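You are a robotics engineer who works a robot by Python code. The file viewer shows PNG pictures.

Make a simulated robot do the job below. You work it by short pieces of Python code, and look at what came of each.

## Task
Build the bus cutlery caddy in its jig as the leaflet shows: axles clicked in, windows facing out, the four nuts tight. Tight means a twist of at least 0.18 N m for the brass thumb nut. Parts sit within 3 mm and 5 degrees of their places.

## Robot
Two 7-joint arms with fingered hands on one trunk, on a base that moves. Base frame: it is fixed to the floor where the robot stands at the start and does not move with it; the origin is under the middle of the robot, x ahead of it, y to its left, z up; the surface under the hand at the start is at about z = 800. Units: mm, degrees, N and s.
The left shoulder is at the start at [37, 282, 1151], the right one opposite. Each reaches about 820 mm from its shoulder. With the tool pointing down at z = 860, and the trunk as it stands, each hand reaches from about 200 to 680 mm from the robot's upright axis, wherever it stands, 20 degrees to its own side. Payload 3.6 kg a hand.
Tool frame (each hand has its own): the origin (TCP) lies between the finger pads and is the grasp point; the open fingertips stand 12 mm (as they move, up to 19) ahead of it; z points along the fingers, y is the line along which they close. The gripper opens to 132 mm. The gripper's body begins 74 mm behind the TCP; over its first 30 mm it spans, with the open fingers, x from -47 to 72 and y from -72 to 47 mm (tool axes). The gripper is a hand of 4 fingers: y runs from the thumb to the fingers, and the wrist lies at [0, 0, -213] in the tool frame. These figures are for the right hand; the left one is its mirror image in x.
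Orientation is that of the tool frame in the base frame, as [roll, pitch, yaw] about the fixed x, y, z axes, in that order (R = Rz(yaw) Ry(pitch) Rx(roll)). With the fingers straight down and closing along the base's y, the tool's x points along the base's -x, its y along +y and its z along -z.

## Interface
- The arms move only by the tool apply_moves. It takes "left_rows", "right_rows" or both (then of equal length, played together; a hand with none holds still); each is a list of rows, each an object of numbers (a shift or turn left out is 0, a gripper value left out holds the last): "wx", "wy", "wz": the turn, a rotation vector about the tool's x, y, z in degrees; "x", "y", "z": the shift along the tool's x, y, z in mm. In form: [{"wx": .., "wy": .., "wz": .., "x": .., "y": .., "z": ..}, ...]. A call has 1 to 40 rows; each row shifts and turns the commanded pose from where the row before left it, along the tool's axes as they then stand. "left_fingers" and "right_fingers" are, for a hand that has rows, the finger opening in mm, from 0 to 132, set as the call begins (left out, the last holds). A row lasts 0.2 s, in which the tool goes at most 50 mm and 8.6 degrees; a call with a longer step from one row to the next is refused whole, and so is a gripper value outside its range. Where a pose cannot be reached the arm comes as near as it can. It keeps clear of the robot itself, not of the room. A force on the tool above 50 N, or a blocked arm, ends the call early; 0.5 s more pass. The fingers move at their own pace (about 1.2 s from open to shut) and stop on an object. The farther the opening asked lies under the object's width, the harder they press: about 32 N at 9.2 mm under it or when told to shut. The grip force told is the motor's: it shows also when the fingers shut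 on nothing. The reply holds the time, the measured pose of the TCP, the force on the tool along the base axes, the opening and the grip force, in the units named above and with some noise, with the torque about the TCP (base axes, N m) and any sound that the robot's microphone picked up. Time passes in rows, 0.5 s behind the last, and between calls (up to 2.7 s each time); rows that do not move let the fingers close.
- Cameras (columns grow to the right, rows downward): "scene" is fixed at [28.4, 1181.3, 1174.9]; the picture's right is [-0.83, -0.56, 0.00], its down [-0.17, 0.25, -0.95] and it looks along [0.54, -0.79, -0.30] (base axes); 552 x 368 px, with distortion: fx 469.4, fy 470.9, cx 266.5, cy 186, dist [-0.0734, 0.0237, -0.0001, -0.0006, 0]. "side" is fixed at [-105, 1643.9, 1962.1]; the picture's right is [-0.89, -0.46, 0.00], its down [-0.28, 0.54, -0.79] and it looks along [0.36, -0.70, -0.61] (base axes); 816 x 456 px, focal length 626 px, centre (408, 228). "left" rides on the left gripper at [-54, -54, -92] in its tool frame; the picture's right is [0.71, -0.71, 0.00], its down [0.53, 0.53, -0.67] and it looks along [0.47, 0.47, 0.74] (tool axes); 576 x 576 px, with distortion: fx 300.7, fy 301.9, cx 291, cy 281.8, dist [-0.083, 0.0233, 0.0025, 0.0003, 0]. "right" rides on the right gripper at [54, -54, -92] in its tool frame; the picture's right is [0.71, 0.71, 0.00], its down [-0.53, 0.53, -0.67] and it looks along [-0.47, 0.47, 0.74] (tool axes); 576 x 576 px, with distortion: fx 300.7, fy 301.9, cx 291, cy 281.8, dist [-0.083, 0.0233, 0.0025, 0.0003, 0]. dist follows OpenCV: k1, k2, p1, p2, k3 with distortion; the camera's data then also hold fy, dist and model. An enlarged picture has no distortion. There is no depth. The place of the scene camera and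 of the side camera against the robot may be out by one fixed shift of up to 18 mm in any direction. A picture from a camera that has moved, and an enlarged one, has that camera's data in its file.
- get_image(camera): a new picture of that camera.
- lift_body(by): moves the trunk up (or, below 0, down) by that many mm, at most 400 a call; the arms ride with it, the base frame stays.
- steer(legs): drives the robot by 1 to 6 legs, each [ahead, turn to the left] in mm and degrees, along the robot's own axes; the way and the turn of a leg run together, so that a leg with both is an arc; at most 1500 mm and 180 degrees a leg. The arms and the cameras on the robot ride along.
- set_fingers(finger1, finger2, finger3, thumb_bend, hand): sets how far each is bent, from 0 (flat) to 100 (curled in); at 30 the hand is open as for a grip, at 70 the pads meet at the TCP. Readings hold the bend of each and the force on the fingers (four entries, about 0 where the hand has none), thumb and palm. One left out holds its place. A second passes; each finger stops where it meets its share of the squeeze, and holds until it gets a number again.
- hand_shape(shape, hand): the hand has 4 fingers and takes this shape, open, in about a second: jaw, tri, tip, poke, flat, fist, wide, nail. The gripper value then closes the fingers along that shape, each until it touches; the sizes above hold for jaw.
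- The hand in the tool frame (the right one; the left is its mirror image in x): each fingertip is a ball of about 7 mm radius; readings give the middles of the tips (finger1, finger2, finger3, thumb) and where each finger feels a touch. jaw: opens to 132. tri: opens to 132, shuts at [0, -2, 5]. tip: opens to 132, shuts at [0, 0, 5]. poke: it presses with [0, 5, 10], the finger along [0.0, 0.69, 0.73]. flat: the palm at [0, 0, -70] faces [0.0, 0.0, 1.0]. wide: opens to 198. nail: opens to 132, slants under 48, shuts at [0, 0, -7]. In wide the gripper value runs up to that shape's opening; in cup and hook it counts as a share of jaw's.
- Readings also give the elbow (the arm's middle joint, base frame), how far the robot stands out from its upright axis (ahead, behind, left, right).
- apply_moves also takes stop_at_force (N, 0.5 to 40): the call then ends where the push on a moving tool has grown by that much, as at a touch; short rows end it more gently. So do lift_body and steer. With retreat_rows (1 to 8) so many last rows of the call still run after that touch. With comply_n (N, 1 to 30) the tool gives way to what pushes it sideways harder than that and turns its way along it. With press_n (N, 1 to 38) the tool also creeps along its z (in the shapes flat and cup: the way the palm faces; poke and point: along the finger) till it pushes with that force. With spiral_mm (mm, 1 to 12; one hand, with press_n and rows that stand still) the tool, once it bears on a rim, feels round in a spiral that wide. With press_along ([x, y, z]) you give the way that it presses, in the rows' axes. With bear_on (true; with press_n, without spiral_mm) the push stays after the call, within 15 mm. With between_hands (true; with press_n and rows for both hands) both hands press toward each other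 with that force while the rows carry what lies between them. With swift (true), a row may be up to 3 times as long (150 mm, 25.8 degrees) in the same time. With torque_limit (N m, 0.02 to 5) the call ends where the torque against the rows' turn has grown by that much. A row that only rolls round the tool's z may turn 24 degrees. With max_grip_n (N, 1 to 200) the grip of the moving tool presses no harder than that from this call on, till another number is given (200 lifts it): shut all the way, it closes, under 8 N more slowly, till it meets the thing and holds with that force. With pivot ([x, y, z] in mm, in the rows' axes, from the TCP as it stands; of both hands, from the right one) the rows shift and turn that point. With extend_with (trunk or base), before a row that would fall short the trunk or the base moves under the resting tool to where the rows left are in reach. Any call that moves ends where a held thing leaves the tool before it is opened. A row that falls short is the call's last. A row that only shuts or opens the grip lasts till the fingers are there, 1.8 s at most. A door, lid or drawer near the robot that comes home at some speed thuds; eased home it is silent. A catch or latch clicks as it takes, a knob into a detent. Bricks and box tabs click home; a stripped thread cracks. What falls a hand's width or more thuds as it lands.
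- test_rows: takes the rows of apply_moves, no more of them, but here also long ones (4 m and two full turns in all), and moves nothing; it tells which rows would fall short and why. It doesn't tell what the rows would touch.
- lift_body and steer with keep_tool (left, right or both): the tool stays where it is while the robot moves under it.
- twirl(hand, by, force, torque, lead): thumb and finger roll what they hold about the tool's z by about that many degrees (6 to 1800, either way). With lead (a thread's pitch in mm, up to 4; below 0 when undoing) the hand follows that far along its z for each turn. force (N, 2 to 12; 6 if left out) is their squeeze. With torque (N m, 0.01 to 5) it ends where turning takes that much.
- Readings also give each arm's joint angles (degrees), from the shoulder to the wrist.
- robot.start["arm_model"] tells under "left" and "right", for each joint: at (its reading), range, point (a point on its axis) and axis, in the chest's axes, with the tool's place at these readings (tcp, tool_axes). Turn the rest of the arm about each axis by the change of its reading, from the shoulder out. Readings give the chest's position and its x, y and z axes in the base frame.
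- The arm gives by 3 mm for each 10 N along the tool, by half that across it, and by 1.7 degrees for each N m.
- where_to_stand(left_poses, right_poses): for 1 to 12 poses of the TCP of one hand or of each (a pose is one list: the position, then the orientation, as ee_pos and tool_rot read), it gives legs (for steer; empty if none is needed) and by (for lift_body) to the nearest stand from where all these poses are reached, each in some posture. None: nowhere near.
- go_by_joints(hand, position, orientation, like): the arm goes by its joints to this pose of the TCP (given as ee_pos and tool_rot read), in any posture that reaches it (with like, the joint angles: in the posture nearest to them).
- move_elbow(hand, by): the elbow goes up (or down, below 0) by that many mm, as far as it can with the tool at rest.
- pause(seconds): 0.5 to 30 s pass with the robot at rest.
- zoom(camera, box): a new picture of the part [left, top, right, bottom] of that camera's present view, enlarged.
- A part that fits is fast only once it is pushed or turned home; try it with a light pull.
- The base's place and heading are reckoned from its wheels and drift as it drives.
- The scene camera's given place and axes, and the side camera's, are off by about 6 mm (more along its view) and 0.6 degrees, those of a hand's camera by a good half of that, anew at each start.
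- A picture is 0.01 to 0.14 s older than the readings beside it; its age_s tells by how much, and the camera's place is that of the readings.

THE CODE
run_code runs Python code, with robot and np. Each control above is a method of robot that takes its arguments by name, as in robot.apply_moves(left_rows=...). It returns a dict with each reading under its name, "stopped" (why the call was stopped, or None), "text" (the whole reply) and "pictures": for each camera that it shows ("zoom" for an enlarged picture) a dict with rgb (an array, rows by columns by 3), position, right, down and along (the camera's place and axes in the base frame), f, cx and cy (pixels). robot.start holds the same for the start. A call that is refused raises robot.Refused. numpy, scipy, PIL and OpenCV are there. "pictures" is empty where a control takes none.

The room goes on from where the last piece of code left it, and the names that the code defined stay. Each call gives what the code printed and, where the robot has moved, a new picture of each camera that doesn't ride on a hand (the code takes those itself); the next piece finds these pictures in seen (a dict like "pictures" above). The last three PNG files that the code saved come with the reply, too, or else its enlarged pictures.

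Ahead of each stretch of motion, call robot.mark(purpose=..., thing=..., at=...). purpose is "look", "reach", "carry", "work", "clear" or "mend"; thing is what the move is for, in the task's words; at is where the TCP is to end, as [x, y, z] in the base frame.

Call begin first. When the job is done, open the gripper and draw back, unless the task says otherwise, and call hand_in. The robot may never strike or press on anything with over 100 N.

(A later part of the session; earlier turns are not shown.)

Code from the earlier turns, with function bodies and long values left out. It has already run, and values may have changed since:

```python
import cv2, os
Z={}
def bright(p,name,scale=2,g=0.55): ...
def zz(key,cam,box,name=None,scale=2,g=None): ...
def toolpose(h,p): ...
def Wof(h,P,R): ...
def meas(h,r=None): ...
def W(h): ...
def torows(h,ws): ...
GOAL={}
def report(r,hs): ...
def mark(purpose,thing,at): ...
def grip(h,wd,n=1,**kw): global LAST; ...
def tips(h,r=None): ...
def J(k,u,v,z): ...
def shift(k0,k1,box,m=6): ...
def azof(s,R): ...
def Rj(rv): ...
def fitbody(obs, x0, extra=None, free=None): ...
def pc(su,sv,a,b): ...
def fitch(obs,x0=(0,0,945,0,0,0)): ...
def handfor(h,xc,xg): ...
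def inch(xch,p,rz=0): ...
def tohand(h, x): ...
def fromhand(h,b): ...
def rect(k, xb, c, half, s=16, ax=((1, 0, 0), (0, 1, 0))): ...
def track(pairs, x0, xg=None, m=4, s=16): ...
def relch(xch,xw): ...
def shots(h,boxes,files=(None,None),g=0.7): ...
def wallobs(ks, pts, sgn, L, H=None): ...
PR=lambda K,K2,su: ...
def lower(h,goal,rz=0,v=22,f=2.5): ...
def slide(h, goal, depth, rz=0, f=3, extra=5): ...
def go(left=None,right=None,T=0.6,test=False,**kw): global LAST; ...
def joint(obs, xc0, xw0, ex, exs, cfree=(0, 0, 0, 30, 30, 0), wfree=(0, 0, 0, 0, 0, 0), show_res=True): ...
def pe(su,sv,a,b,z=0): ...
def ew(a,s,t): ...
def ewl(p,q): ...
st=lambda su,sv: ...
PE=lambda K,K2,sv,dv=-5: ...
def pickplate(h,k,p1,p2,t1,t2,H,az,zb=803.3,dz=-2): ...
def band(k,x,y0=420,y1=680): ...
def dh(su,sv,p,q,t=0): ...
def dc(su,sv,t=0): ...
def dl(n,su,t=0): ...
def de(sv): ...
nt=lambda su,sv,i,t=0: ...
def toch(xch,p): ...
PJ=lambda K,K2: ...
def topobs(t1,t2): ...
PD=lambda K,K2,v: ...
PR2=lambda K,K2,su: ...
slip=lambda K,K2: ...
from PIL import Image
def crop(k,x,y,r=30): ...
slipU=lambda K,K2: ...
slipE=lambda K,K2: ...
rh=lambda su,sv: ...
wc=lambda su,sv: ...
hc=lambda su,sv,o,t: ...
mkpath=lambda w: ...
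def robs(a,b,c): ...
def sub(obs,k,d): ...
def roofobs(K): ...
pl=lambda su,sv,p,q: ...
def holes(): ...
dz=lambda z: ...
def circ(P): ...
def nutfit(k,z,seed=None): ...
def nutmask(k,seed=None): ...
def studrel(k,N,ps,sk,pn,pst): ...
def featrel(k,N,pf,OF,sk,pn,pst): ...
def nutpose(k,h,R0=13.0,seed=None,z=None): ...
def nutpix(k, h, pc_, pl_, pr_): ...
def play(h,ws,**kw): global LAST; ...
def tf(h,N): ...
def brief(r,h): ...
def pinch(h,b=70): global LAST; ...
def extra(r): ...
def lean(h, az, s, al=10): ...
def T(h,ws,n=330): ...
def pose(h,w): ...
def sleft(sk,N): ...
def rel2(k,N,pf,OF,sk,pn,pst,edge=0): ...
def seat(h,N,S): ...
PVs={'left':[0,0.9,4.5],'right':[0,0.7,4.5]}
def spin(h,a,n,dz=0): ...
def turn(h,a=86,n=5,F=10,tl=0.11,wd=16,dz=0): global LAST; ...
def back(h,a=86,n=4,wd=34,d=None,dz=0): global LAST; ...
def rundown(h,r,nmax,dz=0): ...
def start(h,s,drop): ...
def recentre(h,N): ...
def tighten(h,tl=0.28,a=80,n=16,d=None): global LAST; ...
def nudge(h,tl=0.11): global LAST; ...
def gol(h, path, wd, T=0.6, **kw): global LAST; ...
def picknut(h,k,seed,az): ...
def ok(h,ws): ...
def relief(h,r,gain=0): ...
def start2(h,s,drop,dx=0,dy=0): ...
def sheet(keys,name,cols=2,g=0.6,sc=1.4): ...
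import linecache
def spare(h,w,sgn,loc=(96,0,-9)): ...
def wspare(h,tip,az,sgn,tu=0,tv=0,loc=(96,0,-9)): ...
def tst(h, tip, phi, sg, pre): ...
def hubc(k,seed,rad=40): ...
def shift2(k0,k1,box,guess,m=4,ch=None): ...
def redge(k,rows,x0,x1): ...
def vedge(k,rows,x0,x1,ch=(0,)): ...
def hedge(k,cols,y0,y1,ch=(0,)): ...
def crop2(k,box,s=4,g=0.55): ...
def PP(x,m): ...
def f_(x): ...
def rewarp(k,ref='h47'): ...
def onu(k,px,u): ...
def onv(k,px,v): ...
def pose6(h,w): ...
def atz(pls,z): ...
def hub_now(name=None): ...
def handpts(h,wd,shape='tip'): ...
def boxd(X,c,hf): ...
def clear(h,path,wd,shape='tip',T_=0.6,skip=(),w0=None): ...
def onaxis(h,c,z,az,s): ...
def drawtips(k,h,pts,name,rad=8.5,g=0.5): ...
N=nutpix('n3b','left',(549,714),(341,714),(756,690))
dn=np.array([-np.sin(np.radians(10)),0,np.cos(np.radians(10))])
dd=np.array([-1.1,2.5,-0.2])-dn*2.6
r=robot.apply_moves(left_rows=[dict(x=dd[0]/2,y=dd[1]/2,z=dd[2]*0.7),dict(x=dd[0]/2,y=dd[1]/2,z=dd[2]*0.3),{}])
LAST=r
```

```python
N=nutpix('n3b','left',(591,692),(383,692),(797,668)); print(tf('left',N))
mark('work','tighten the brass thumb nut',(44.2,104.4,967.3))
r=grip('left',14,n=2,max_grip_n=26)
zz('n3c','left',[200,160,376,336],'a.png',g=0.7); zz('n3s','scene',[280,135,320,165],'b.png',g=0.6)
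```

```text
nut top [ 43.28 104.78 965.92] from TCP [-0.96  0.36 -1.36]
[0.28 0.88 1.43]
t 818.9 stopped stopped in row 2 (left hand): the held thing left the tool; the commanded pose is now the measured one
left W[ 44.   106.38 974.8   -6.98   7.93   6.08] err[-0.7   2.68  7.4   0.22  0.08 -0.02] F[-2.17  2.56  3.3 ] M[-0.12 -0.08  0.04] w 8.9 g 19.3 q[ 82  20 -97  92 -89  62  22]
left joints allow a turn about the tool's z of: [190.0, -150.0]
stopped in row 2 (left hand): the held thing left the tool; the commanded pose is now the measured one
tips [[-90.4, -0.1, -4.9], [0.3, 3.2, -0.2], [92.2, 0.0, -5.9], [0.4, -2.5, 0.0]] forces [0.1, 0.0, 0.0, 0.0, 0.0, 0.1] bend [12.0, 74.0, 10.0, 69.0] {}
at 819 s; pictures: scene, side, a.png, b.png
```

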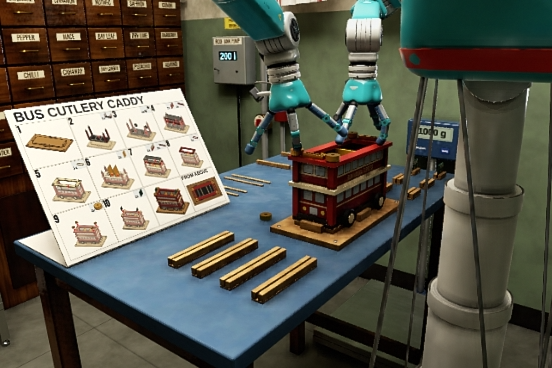

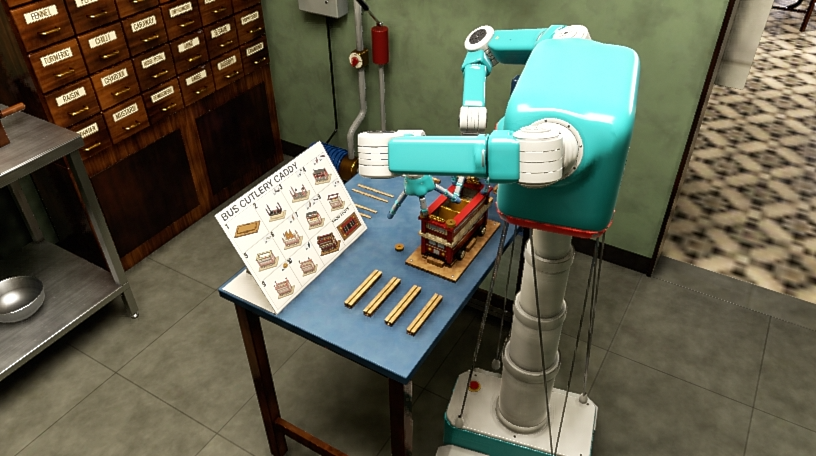

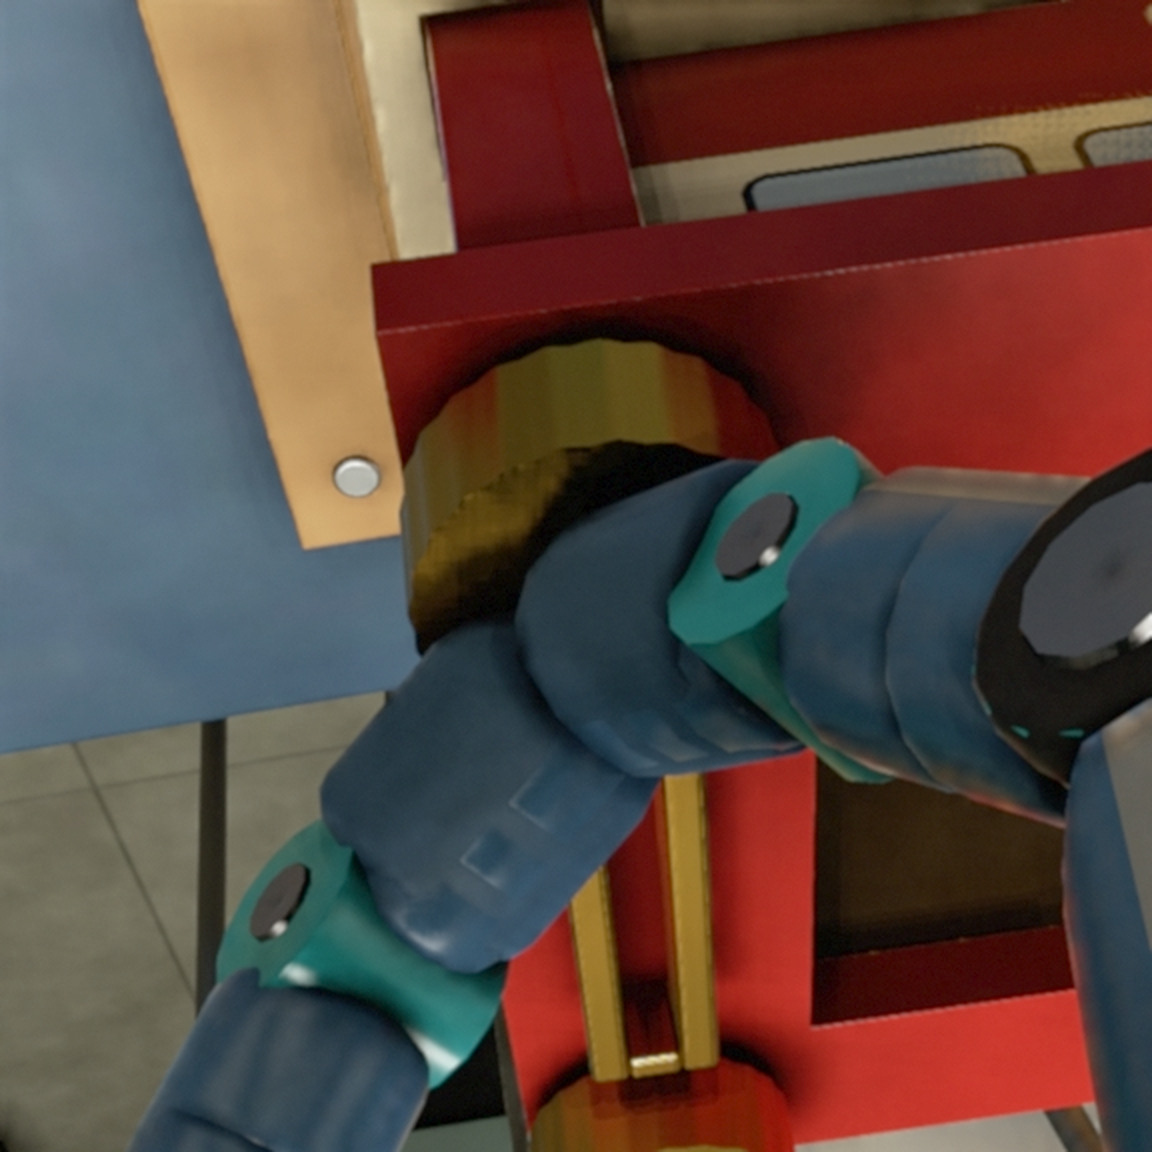

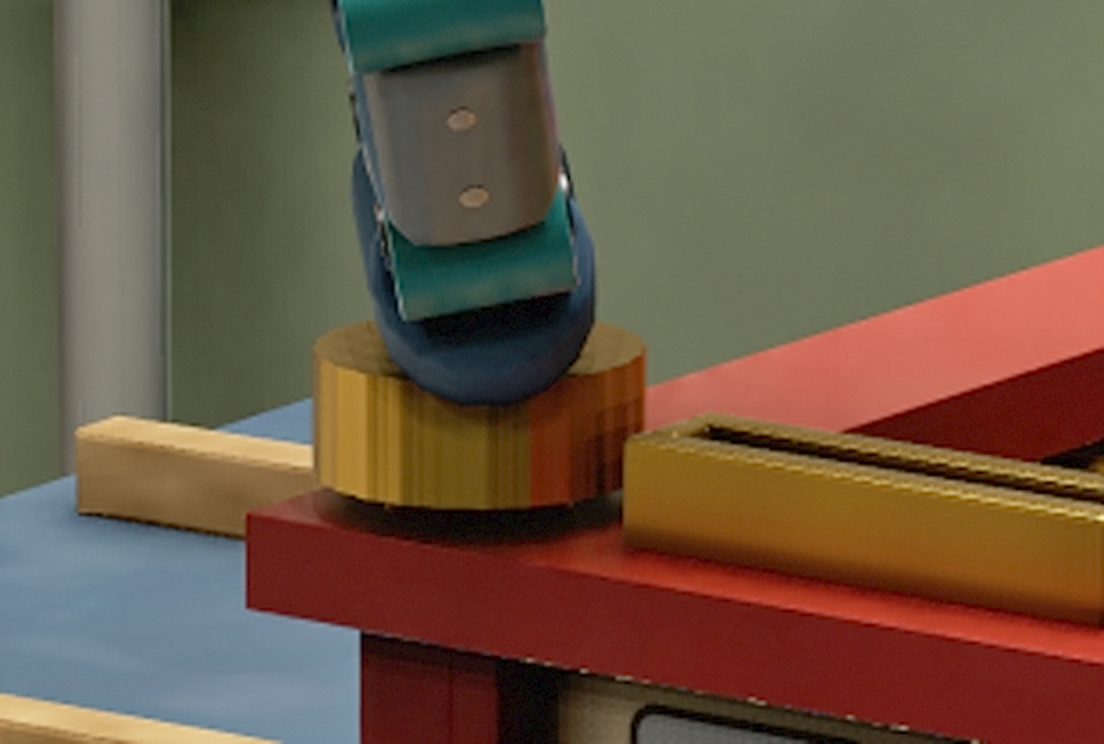

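```python
ims=[cv2.resize((255*(Z[k]['rgb']/255.)**0.55).astype(np.uint8),(768,768),interpolation=cv2.INTER_CUBIC) for k in('ng','nh','ni','n1g')]
Image.fromarray(np.vstack([np.hstack(ims[:2]),np.hstack(ims[2:])])).save('a.png')
for k in ('ng','nh','ni','n1g','n1h'):
    h=Z[k]['cam']; print(k,Wof(h,*toolpose(h,Z[k])))
bright(Z['s2'],'b.png',2,0.6)
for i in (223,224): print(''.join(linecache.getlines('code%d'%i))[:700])
```

```text
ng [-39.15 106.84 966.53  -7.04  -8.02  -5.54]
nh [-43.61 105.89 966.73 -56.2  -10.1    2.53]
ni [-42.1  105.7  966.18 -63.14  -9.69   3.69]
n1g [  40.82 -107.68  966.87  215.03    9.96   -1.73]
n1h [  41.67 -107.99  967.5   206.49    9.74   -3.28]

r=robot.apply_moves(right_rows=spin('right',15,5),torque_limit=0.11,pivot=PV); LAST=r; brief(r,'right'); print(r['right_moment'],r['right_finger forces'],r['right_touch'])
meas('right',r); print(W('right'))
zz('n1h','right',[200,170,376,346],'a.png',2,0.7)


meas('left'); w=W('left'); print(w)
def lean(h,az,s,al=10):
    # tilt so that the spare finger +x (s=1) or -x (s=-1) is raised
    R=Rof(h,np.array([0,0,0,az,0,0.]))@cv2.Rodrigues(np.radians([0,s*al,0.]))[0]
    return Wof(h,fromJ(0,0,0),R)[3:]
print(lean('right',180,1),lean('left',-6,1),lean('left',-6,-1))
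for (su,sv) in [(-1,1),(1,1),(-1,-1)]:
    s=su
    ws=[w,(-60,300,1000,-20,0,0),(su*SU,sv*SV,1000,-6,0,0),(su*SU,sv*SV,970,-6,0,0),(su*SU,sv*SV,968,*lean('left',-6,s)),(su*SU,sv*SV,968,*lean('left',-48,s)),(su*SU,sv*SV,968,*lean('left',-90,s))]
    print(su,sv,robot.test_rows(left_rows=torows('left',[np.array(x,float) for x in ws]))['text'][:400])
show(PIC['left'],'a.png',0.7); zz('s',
at 819 s; pictures: a.png, b.png
```

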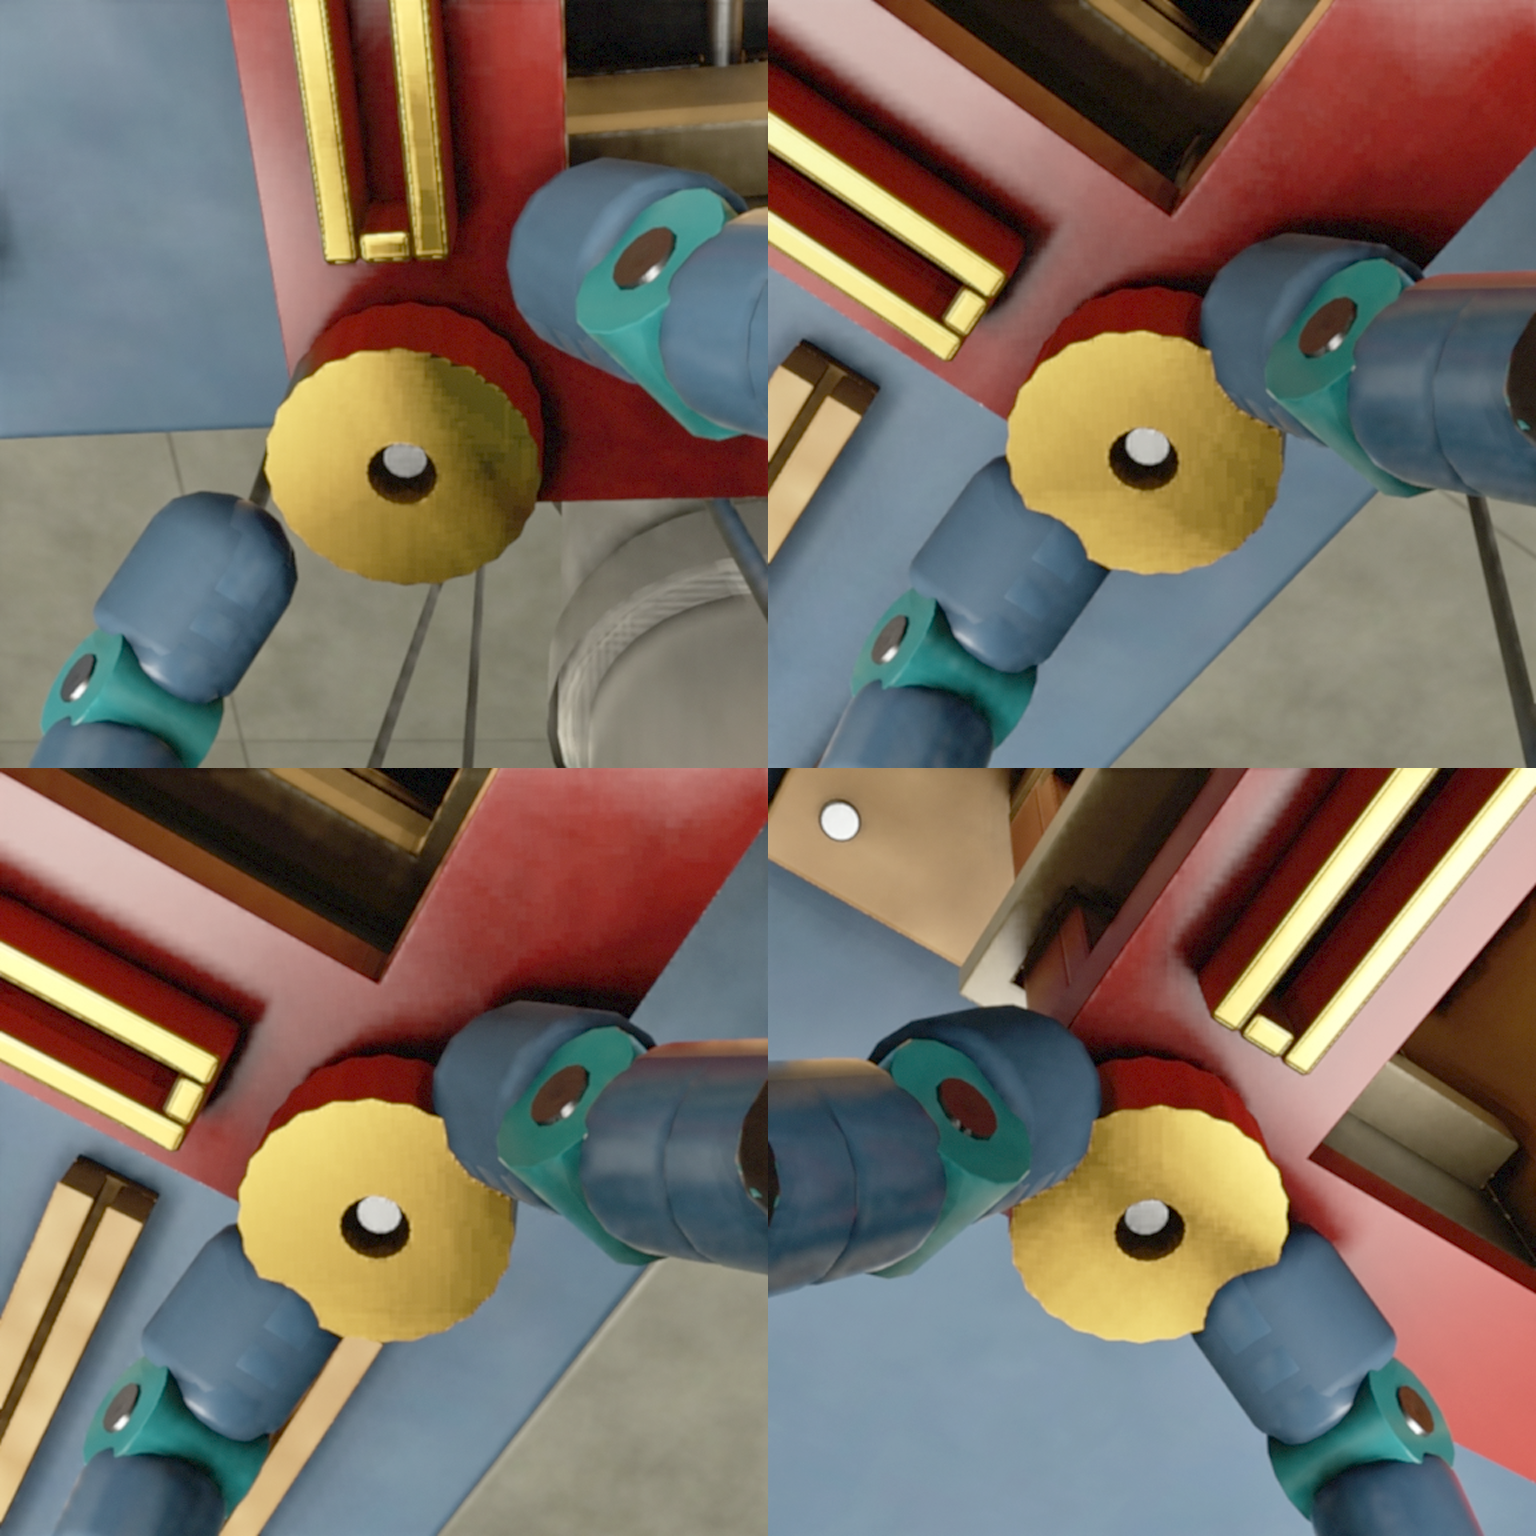

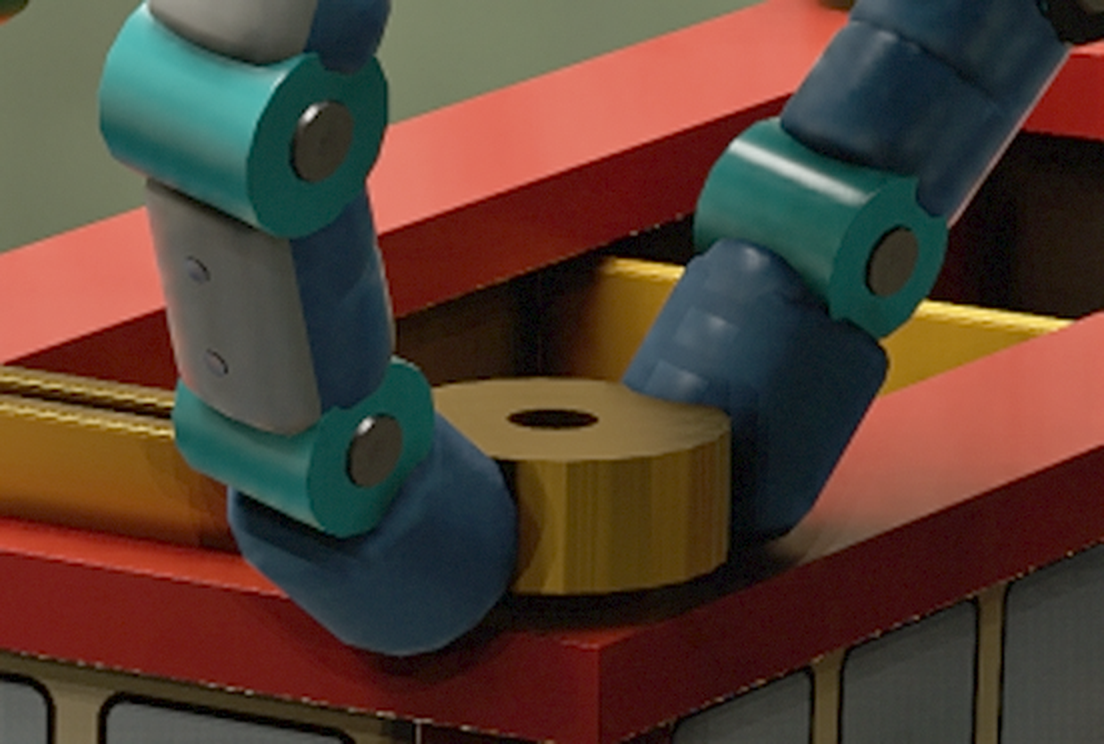

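```python
mark('mend','brass thumb nut',(44,104.6,967.5))
w=W('left'); ws=[w,w,w+(np.array([43.9,104.7,971.5,-7.2,7.85,6.1])-w),np.array([43.9,104.7,967.6,-7.2,7.85,6.1])]; GOAL['left']=ws[-1]
r=robot.apply_moves(left_rows=torows('left',ws)+[{},{}],left_fingers=33,right_rows=[{'z':0.05},{},{},{},{}]); LAST=r; report(r,['left','right']); tips('left',r)
print([k for k in r if 'press' in k])
zz('n3b','left',[200,160,376,336],'a.png')
```

```text
t 820.5 stopped None
left W[ 45.04 103.16 965.4   -6.97   7.59   6.48] err[ 1.14 -1.54 -2.2   0.23 -0.26  0.38] F[ 1.52 -0.2   2.9 ] M[-0.02 -0.   -0.01] w 33.3 g 0.1 q[ 81  19 -98  91 -90  61  22]
right W[ -1.49 -69.76 967.68 315.07   0.22   0.05] err[-0.49  2.24 -4.32  0.07  0.22  0.05] F[ 0.61 -0.06  6.8 ] M[ 0.01 -0.01  0.01] w 72.8 g 0.1 q[ 65  46 -95 130  58 -75 -65]
left joints allow a turn about the tool's z of: [190.0, -150.0]
right joints allow a turn about the tool's z of: [270.0, -160.0]
tips [[-95.7, 0.1, -9.6], [-0.2, 24.9, 6.1], [95.8, -0.5, -9.1], [-0.9, -23.0, 4.8]] forces [0.0, 0.1, 0.1, 0.0, 0.4, 0.0] bend [6.0, 59.0, 5.0, 59.0] {'left_touch': [None, None, None, [0.8, -24.3, 11.9]]}
[]
at 821 s; pictures: scene, side, a.png
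```

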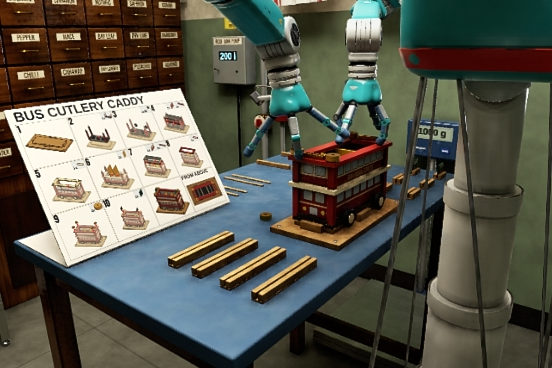

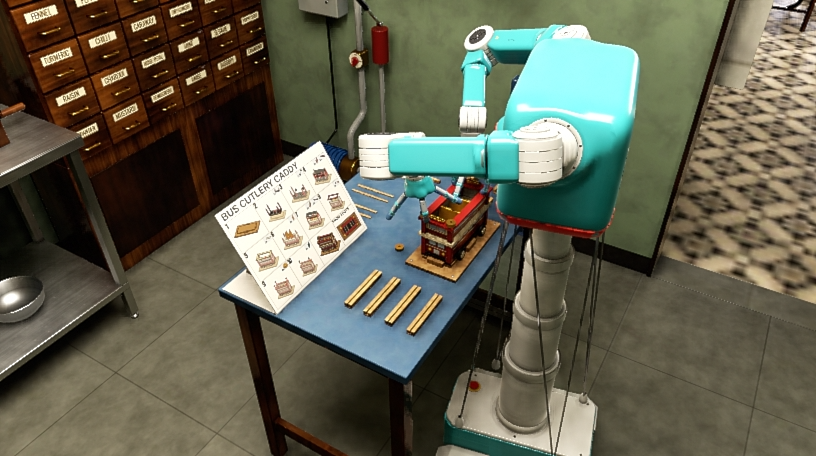

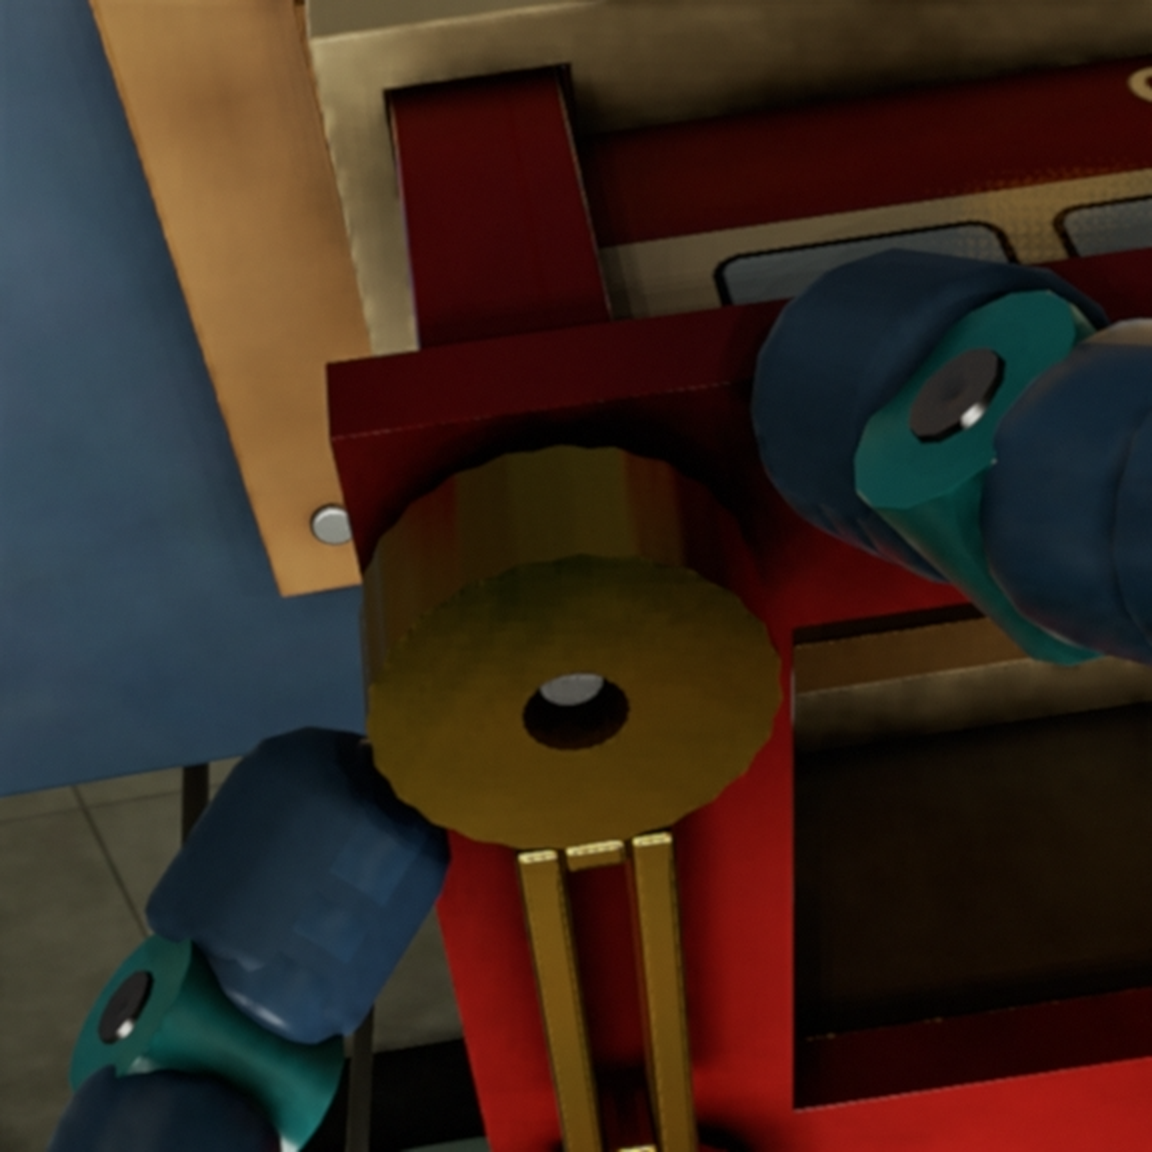

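```python
N=nutpix('n3b','left',(576,711),(368,712),(783,688)); print(tf('left',N))
mark('work','tighten the brass thumb nut',(44.2,104.2,965.6))
r=robot.apply_moves(left_rows=[dict(x=-0.1,y=1.2),{},{},{},{}],left_fingers=16,max_grip_n=18,right_rows=[{'z':1.8},{},{},{},{}]); LAST=r; report(r,['left','right']); tips('left',r)
zz('n3c','left',[200,160,376,336],'a.png',g=0.7); zz('n3s','scene',[280,135,320,165],'b.png',g=0.6)
```

```text
nut top [ 43.59 104.65 964.99] from TCP [-1.45  1.48 -0.42]
[0.15 2.07 0.43]
t 822.0 stopped None
left W[ 40.43 100.   967.03  -7.2    7.77   6.74] err[-3.47 -4.7  -0.57 -0.   -0.08  0.64] F[-3.46 -6.94  3.9 ] M[ 0.06 -0.04  0.03] w 24.4 g 17.8 q[ 81  19 -98  92 -90  60  22]
right W[ -3.09 -70.98 965.97 315.22   0.12  -0.03] err[-2.09  1.02 -6.03  0.22  0.12 -0.03] F[0.38 0.33 9.4 ] M[-0.    0.01  0.05] w 72.9 g 0.1 q[ 65  46 -95 130  58 -75 -65]
left joints allow a turn about the tool's z of: [190.0, -150.0]
right joints allow a turn about the tool's z of: [270.0, -160.0]
tips [[-89.1, 0.4, -3.4], [0.1, 11.5, 1.3], [88.5, 0.2, -3.3], [0.3, -10.5, 1.5]] forces [0.0, 11.7, 0.1, 0.0, 9.1, 0.0] bend [13.0, 69.0, 13.0, 64.0] {'left_touch': [None, [-0.8, 10.9, 1.7], None, [0.6, -10.0, 1.1]]}
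at 822 s; pictures: scene, side, a.png, b.png
```

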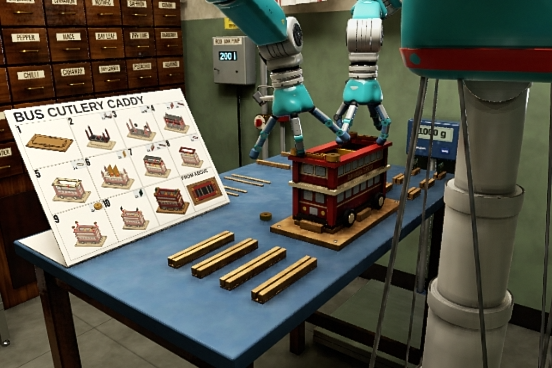

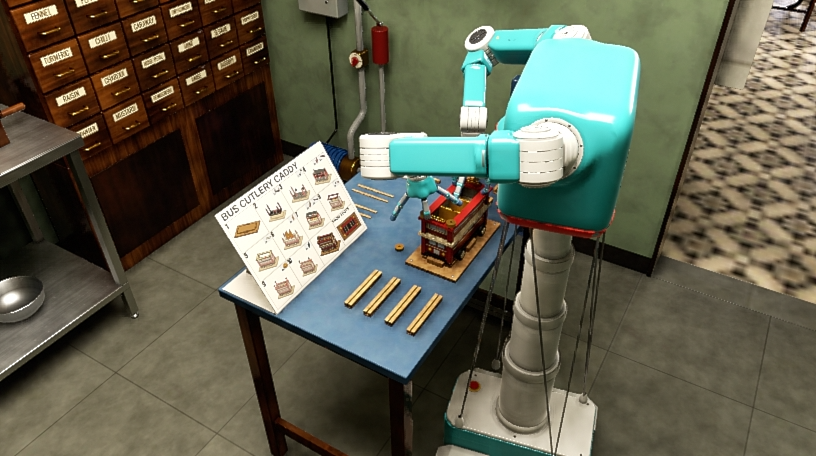

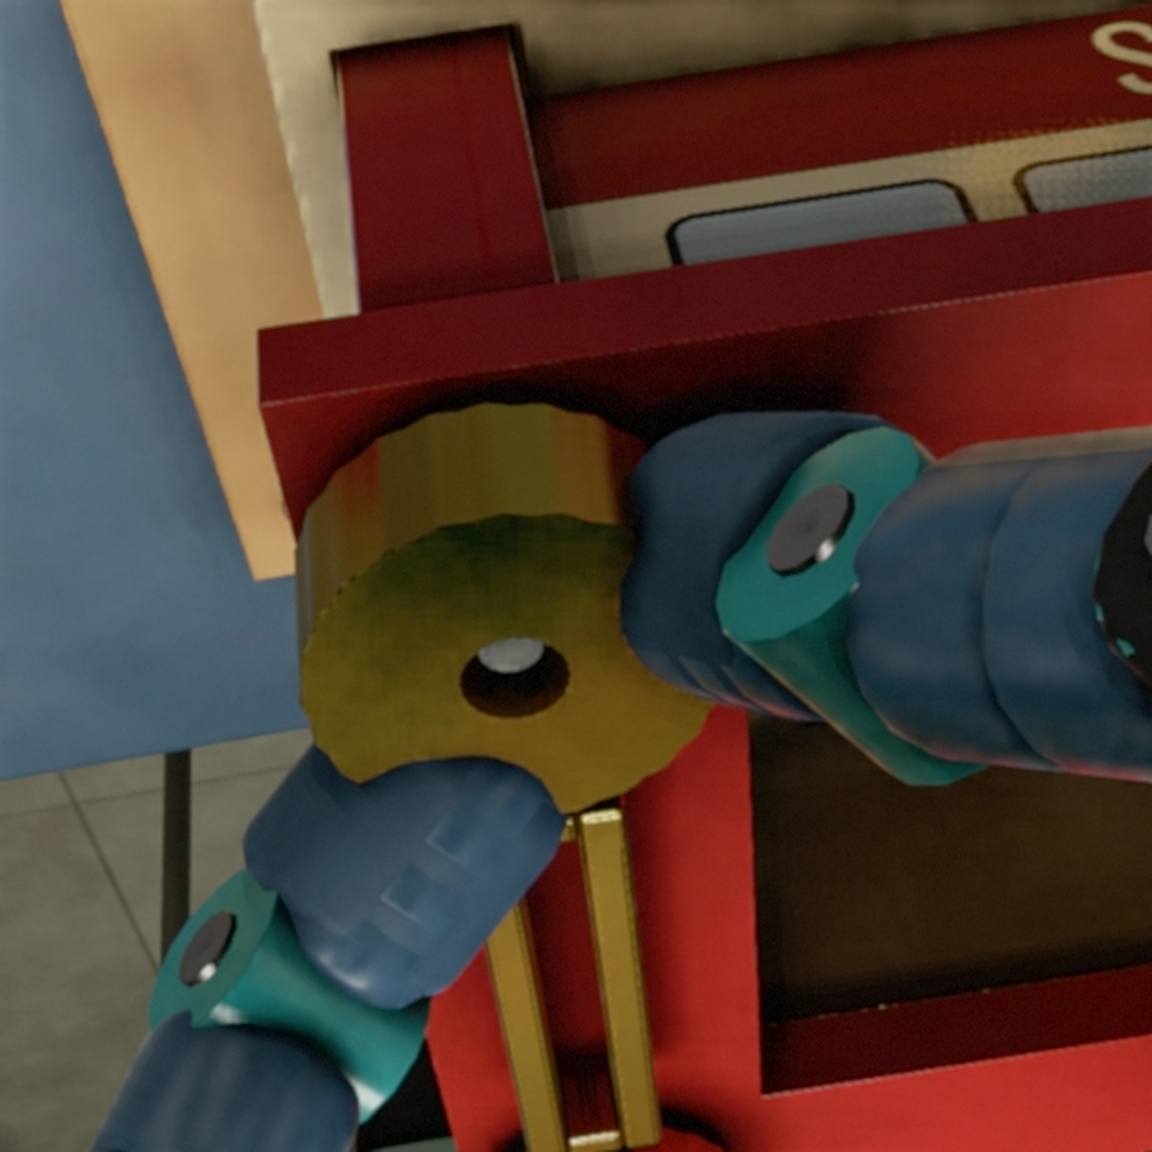

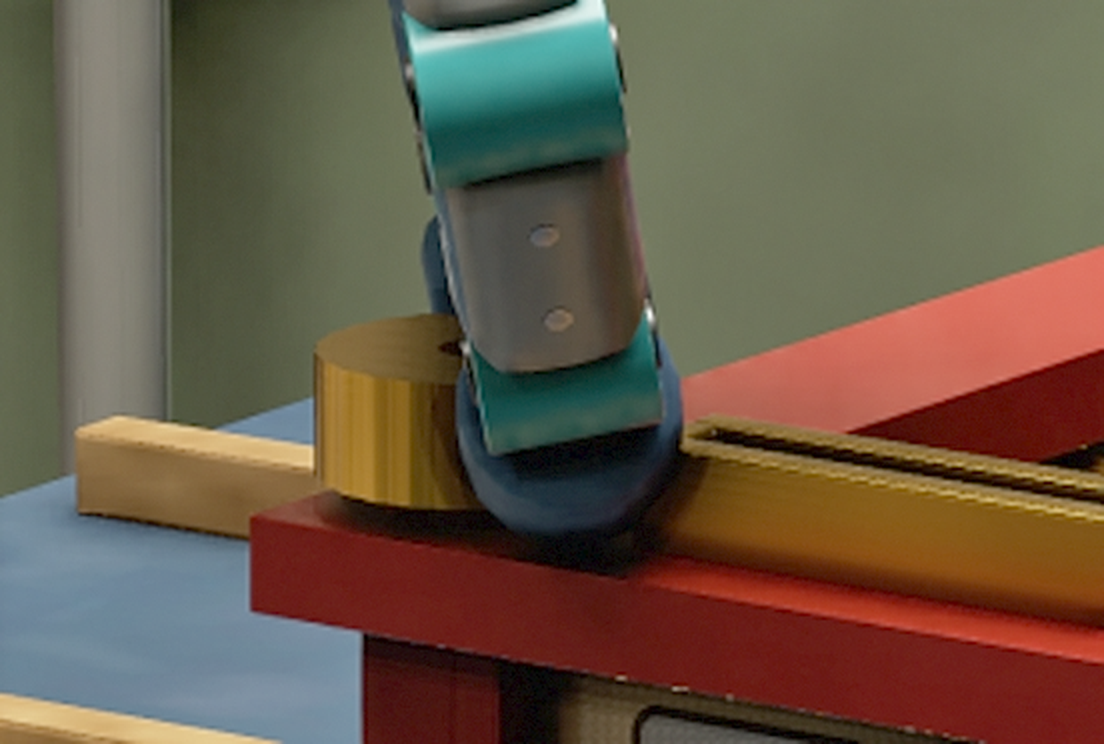

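```python
mark('mend','brass thumb nut',(44.2,104.2,966))
r=back('left',a=-20,n=3,wd=33,dz=-0.6); meas('left',r); print(W('left'),r['right_contact_force']); tips('left',r)
zz('n3b','left',[200,160,376,336],'a.png')
```

```text
t 825.4 F [ 0.7 -0.9  3.3] Mz -0.01 w 34.9 g 0.0 spare [-95.8 -10.2  92.5  -5.9] yaw -166.2 z 966.8 []
[ 43.85 103.62 966.47 -27.31   9.33   3.37] [-0.5, -0.8, 8.9]
tips [[-95.8, 0.6, -10.2], [-0.7, 23.0, 4.5], [92.5, 0.1, -5.9], [-0.2, -22.6, 4.7]] forces [0.0, 0.1, 0.0, 0.1, 0.6, 0.0] bend [6.0, 60.0, 9.0, 59.0] {'left_touch': [None, None, None, [-4.3, -25.0, 11.7]]}
at 825 s; pictures: scene, side, a.png
```

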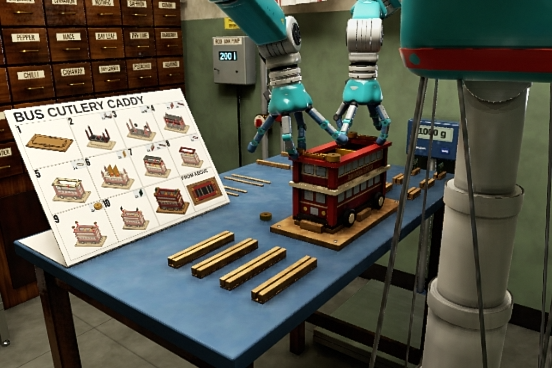

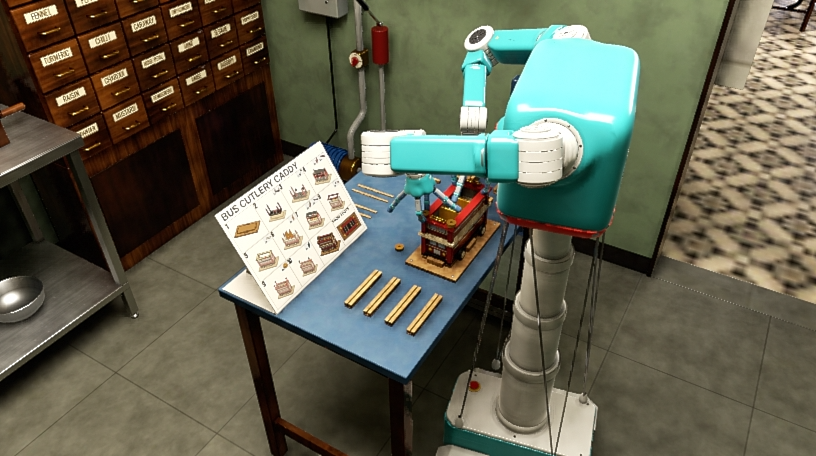

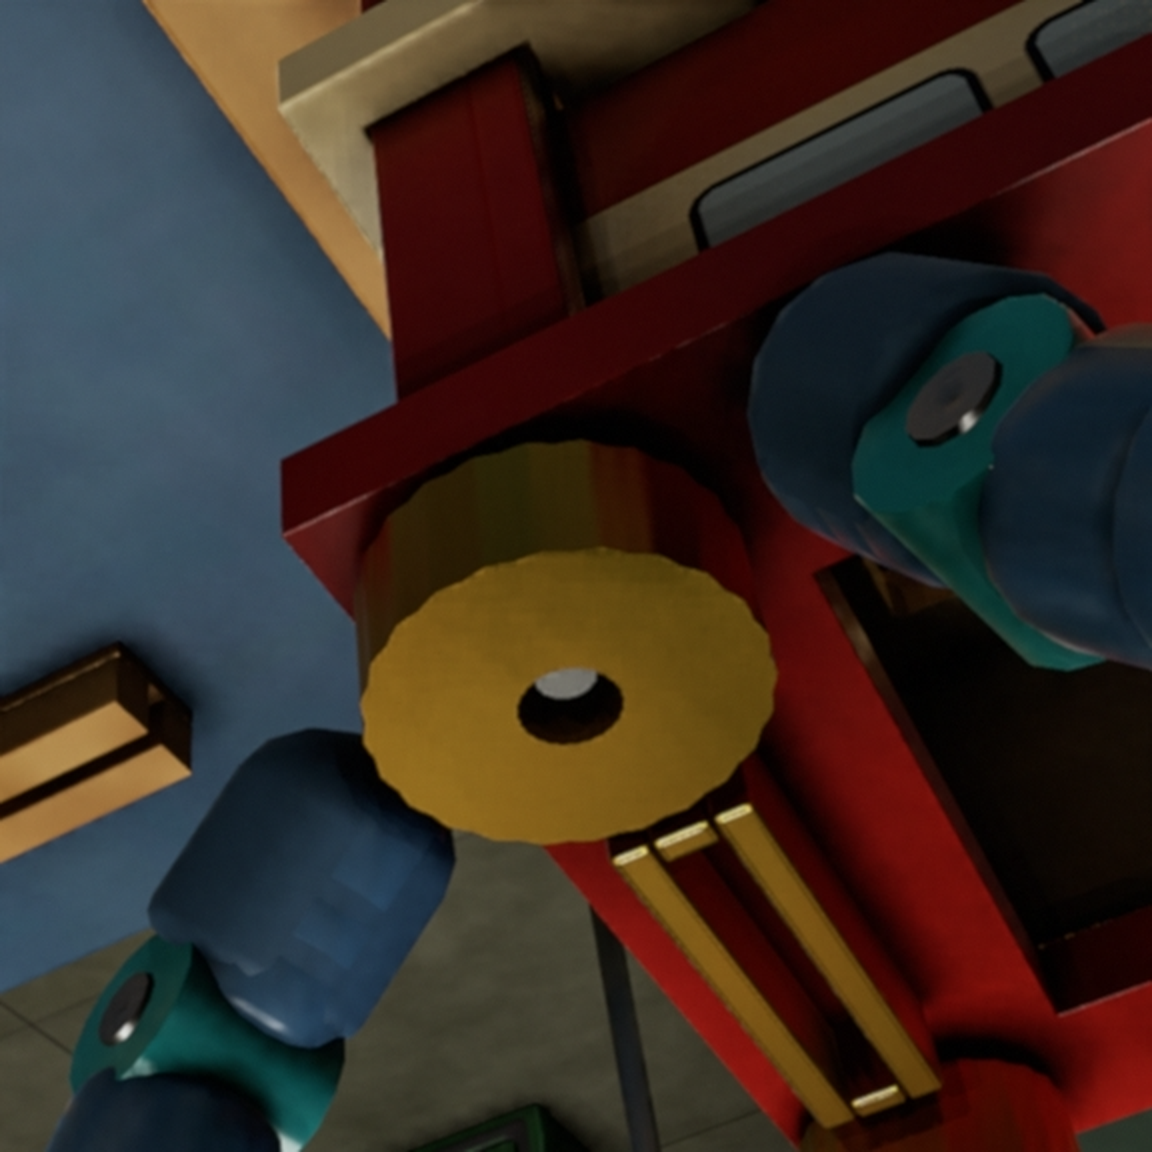

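```python
N=nutpix('n3b','left',(570,706),(361,708),(778,680)); print(tf('left',N))
mark('work','tighten the brass thumb nut',(44,104.2,967))
dd=np.array([0,1.0,0])-dn*1.2
r=robot.apply_moves(left_rows=[dict(x=dd[0],y=dd[1],z=dd[2])],pivot=PVs['left'])
r=robot.apply_moves(left_rows=[{},{},{}],left_fingers=16,max_grip_n=12); LAST=r; report(r,['left']); tips('left',r)
zz('n3c','left',[200,160,376,336],'a.png',g=0.7)
```

```text
nut top [ 43.61 105.63 966.06] from TCP [-0.24  2.01 -0.41]
[-0.45  1.99  0.32]
t 827.5 stopped None
left W[ 44.76 105.81 969.64 -27.31   9.24   3.15] err[  0.86   1.11   2.04 -20.11   1.39  -2.95] F[ 5.32 -0.15 14.4 ] M[-0.07 -0.16  0.02] w 22.7 g 11.6 q[ 82  17 -97  89 -87  65   1]
left joints allow a turn about the tool's z of: [170.0, -170.0]
tips [[-82.7, 0.3, 0.7], [0.3, 13.5, 2.9], [80.9, -0.2, 1.4], [0.1, -13.1, 3.1]] forces [0.0, 0.1, 0.0, 0.0, 0.0, 0.0] bend [20.0, 67.0, 22.0, 64.0] {}
at 828 s; pictures: scene, side, a.png
```

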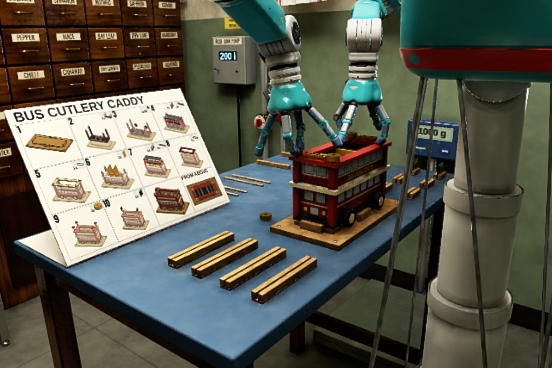

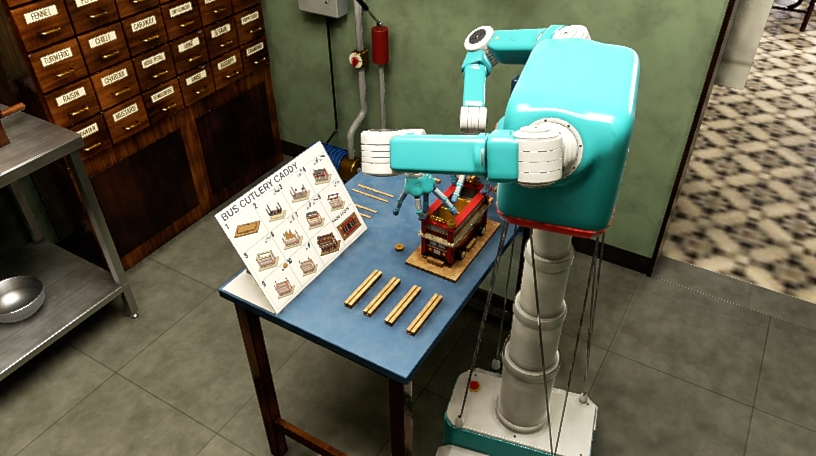

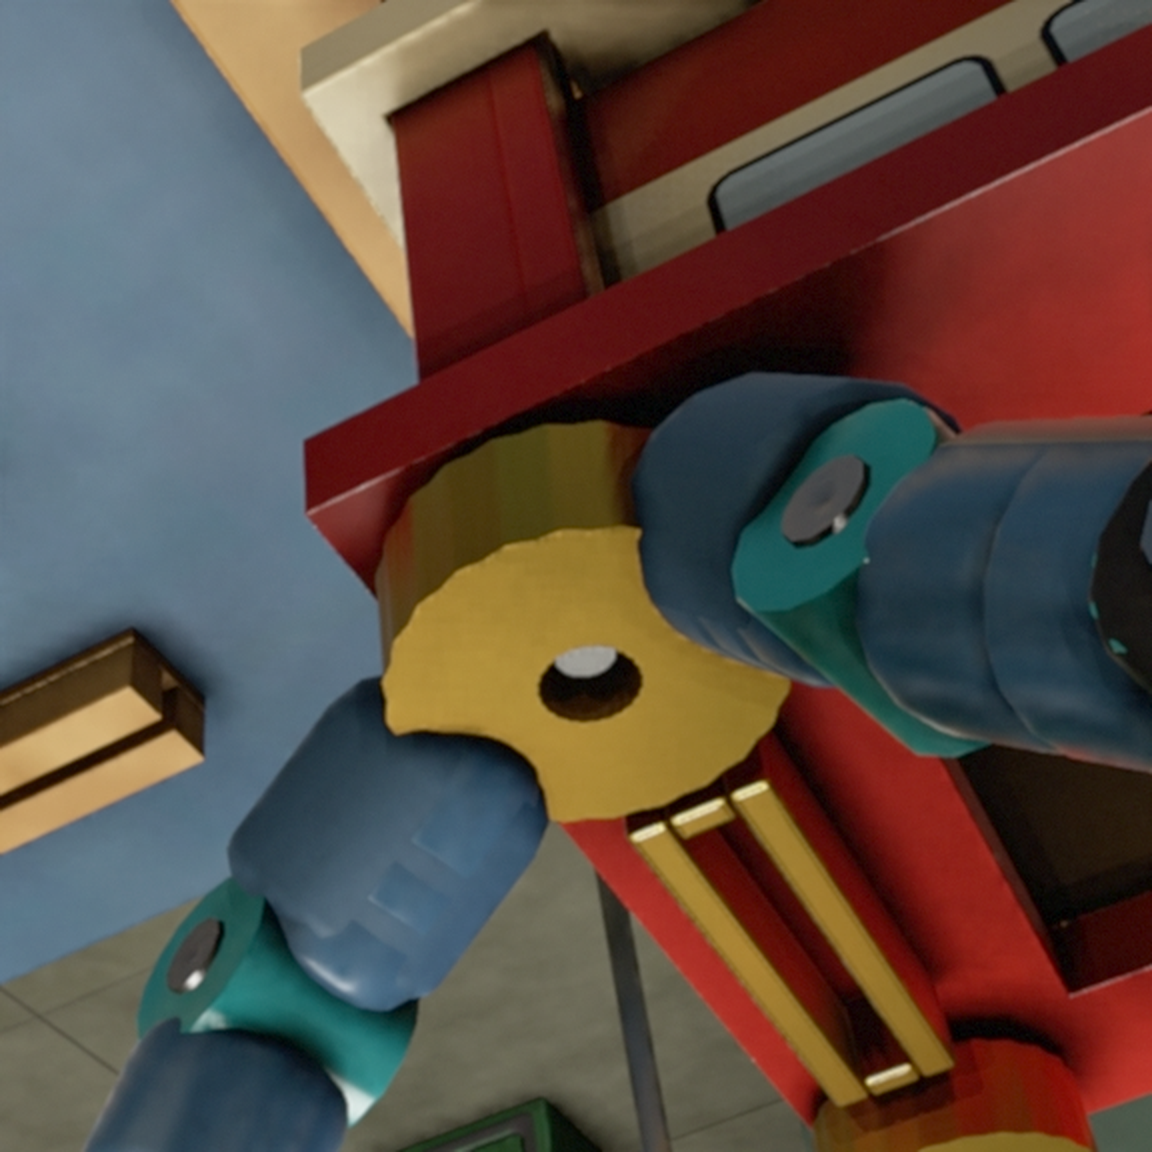

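```python
mark('mend','brass thumb nut',(44,104.6,968.6))
dd=-dn*1.7
r=robot.apply_moves(left_rows=[{},dict(x=dd[0],z=dd[2]),{},{}],left_fingers=34,pivot=PVs['left']); LAST=r; report(r,['left']); tips('left',r)
zz('n3b','left',[200,160,376,336],'a.png',g=0.7); zz('n3s','scene',[280,135,320,165],'b.png',g=0.6)
```

```text
t 830.0 stopped None
left W[ 42.88 105.27 967.93 -27.27   9.38   3.01] err[ -1.02   0.57   0.33 -20.07   1.53  -3.09] F[ 0.05  0.8  -0.6 ] M[ 0.05  0.01 -0.02] w 34.0 g 0.1 q[ 82  17 -98  89 -88  64   1]
left joints allow a turn about the tool's z of: [170.0, -170.0]
tips [[-95.8, -0.1, -9.2], [0.2, 24.6, 6.6], [96.2, 0.3, -9.2], [1.1, -24.5, 4.4]] forces [0.0, 0.0, 0.1, 0.1, 0.0, 0.1] bend [6.0, 59.0, 5.0, 59.0] {}
at 830 s; pictures: scene, side, a.png, b.png
```

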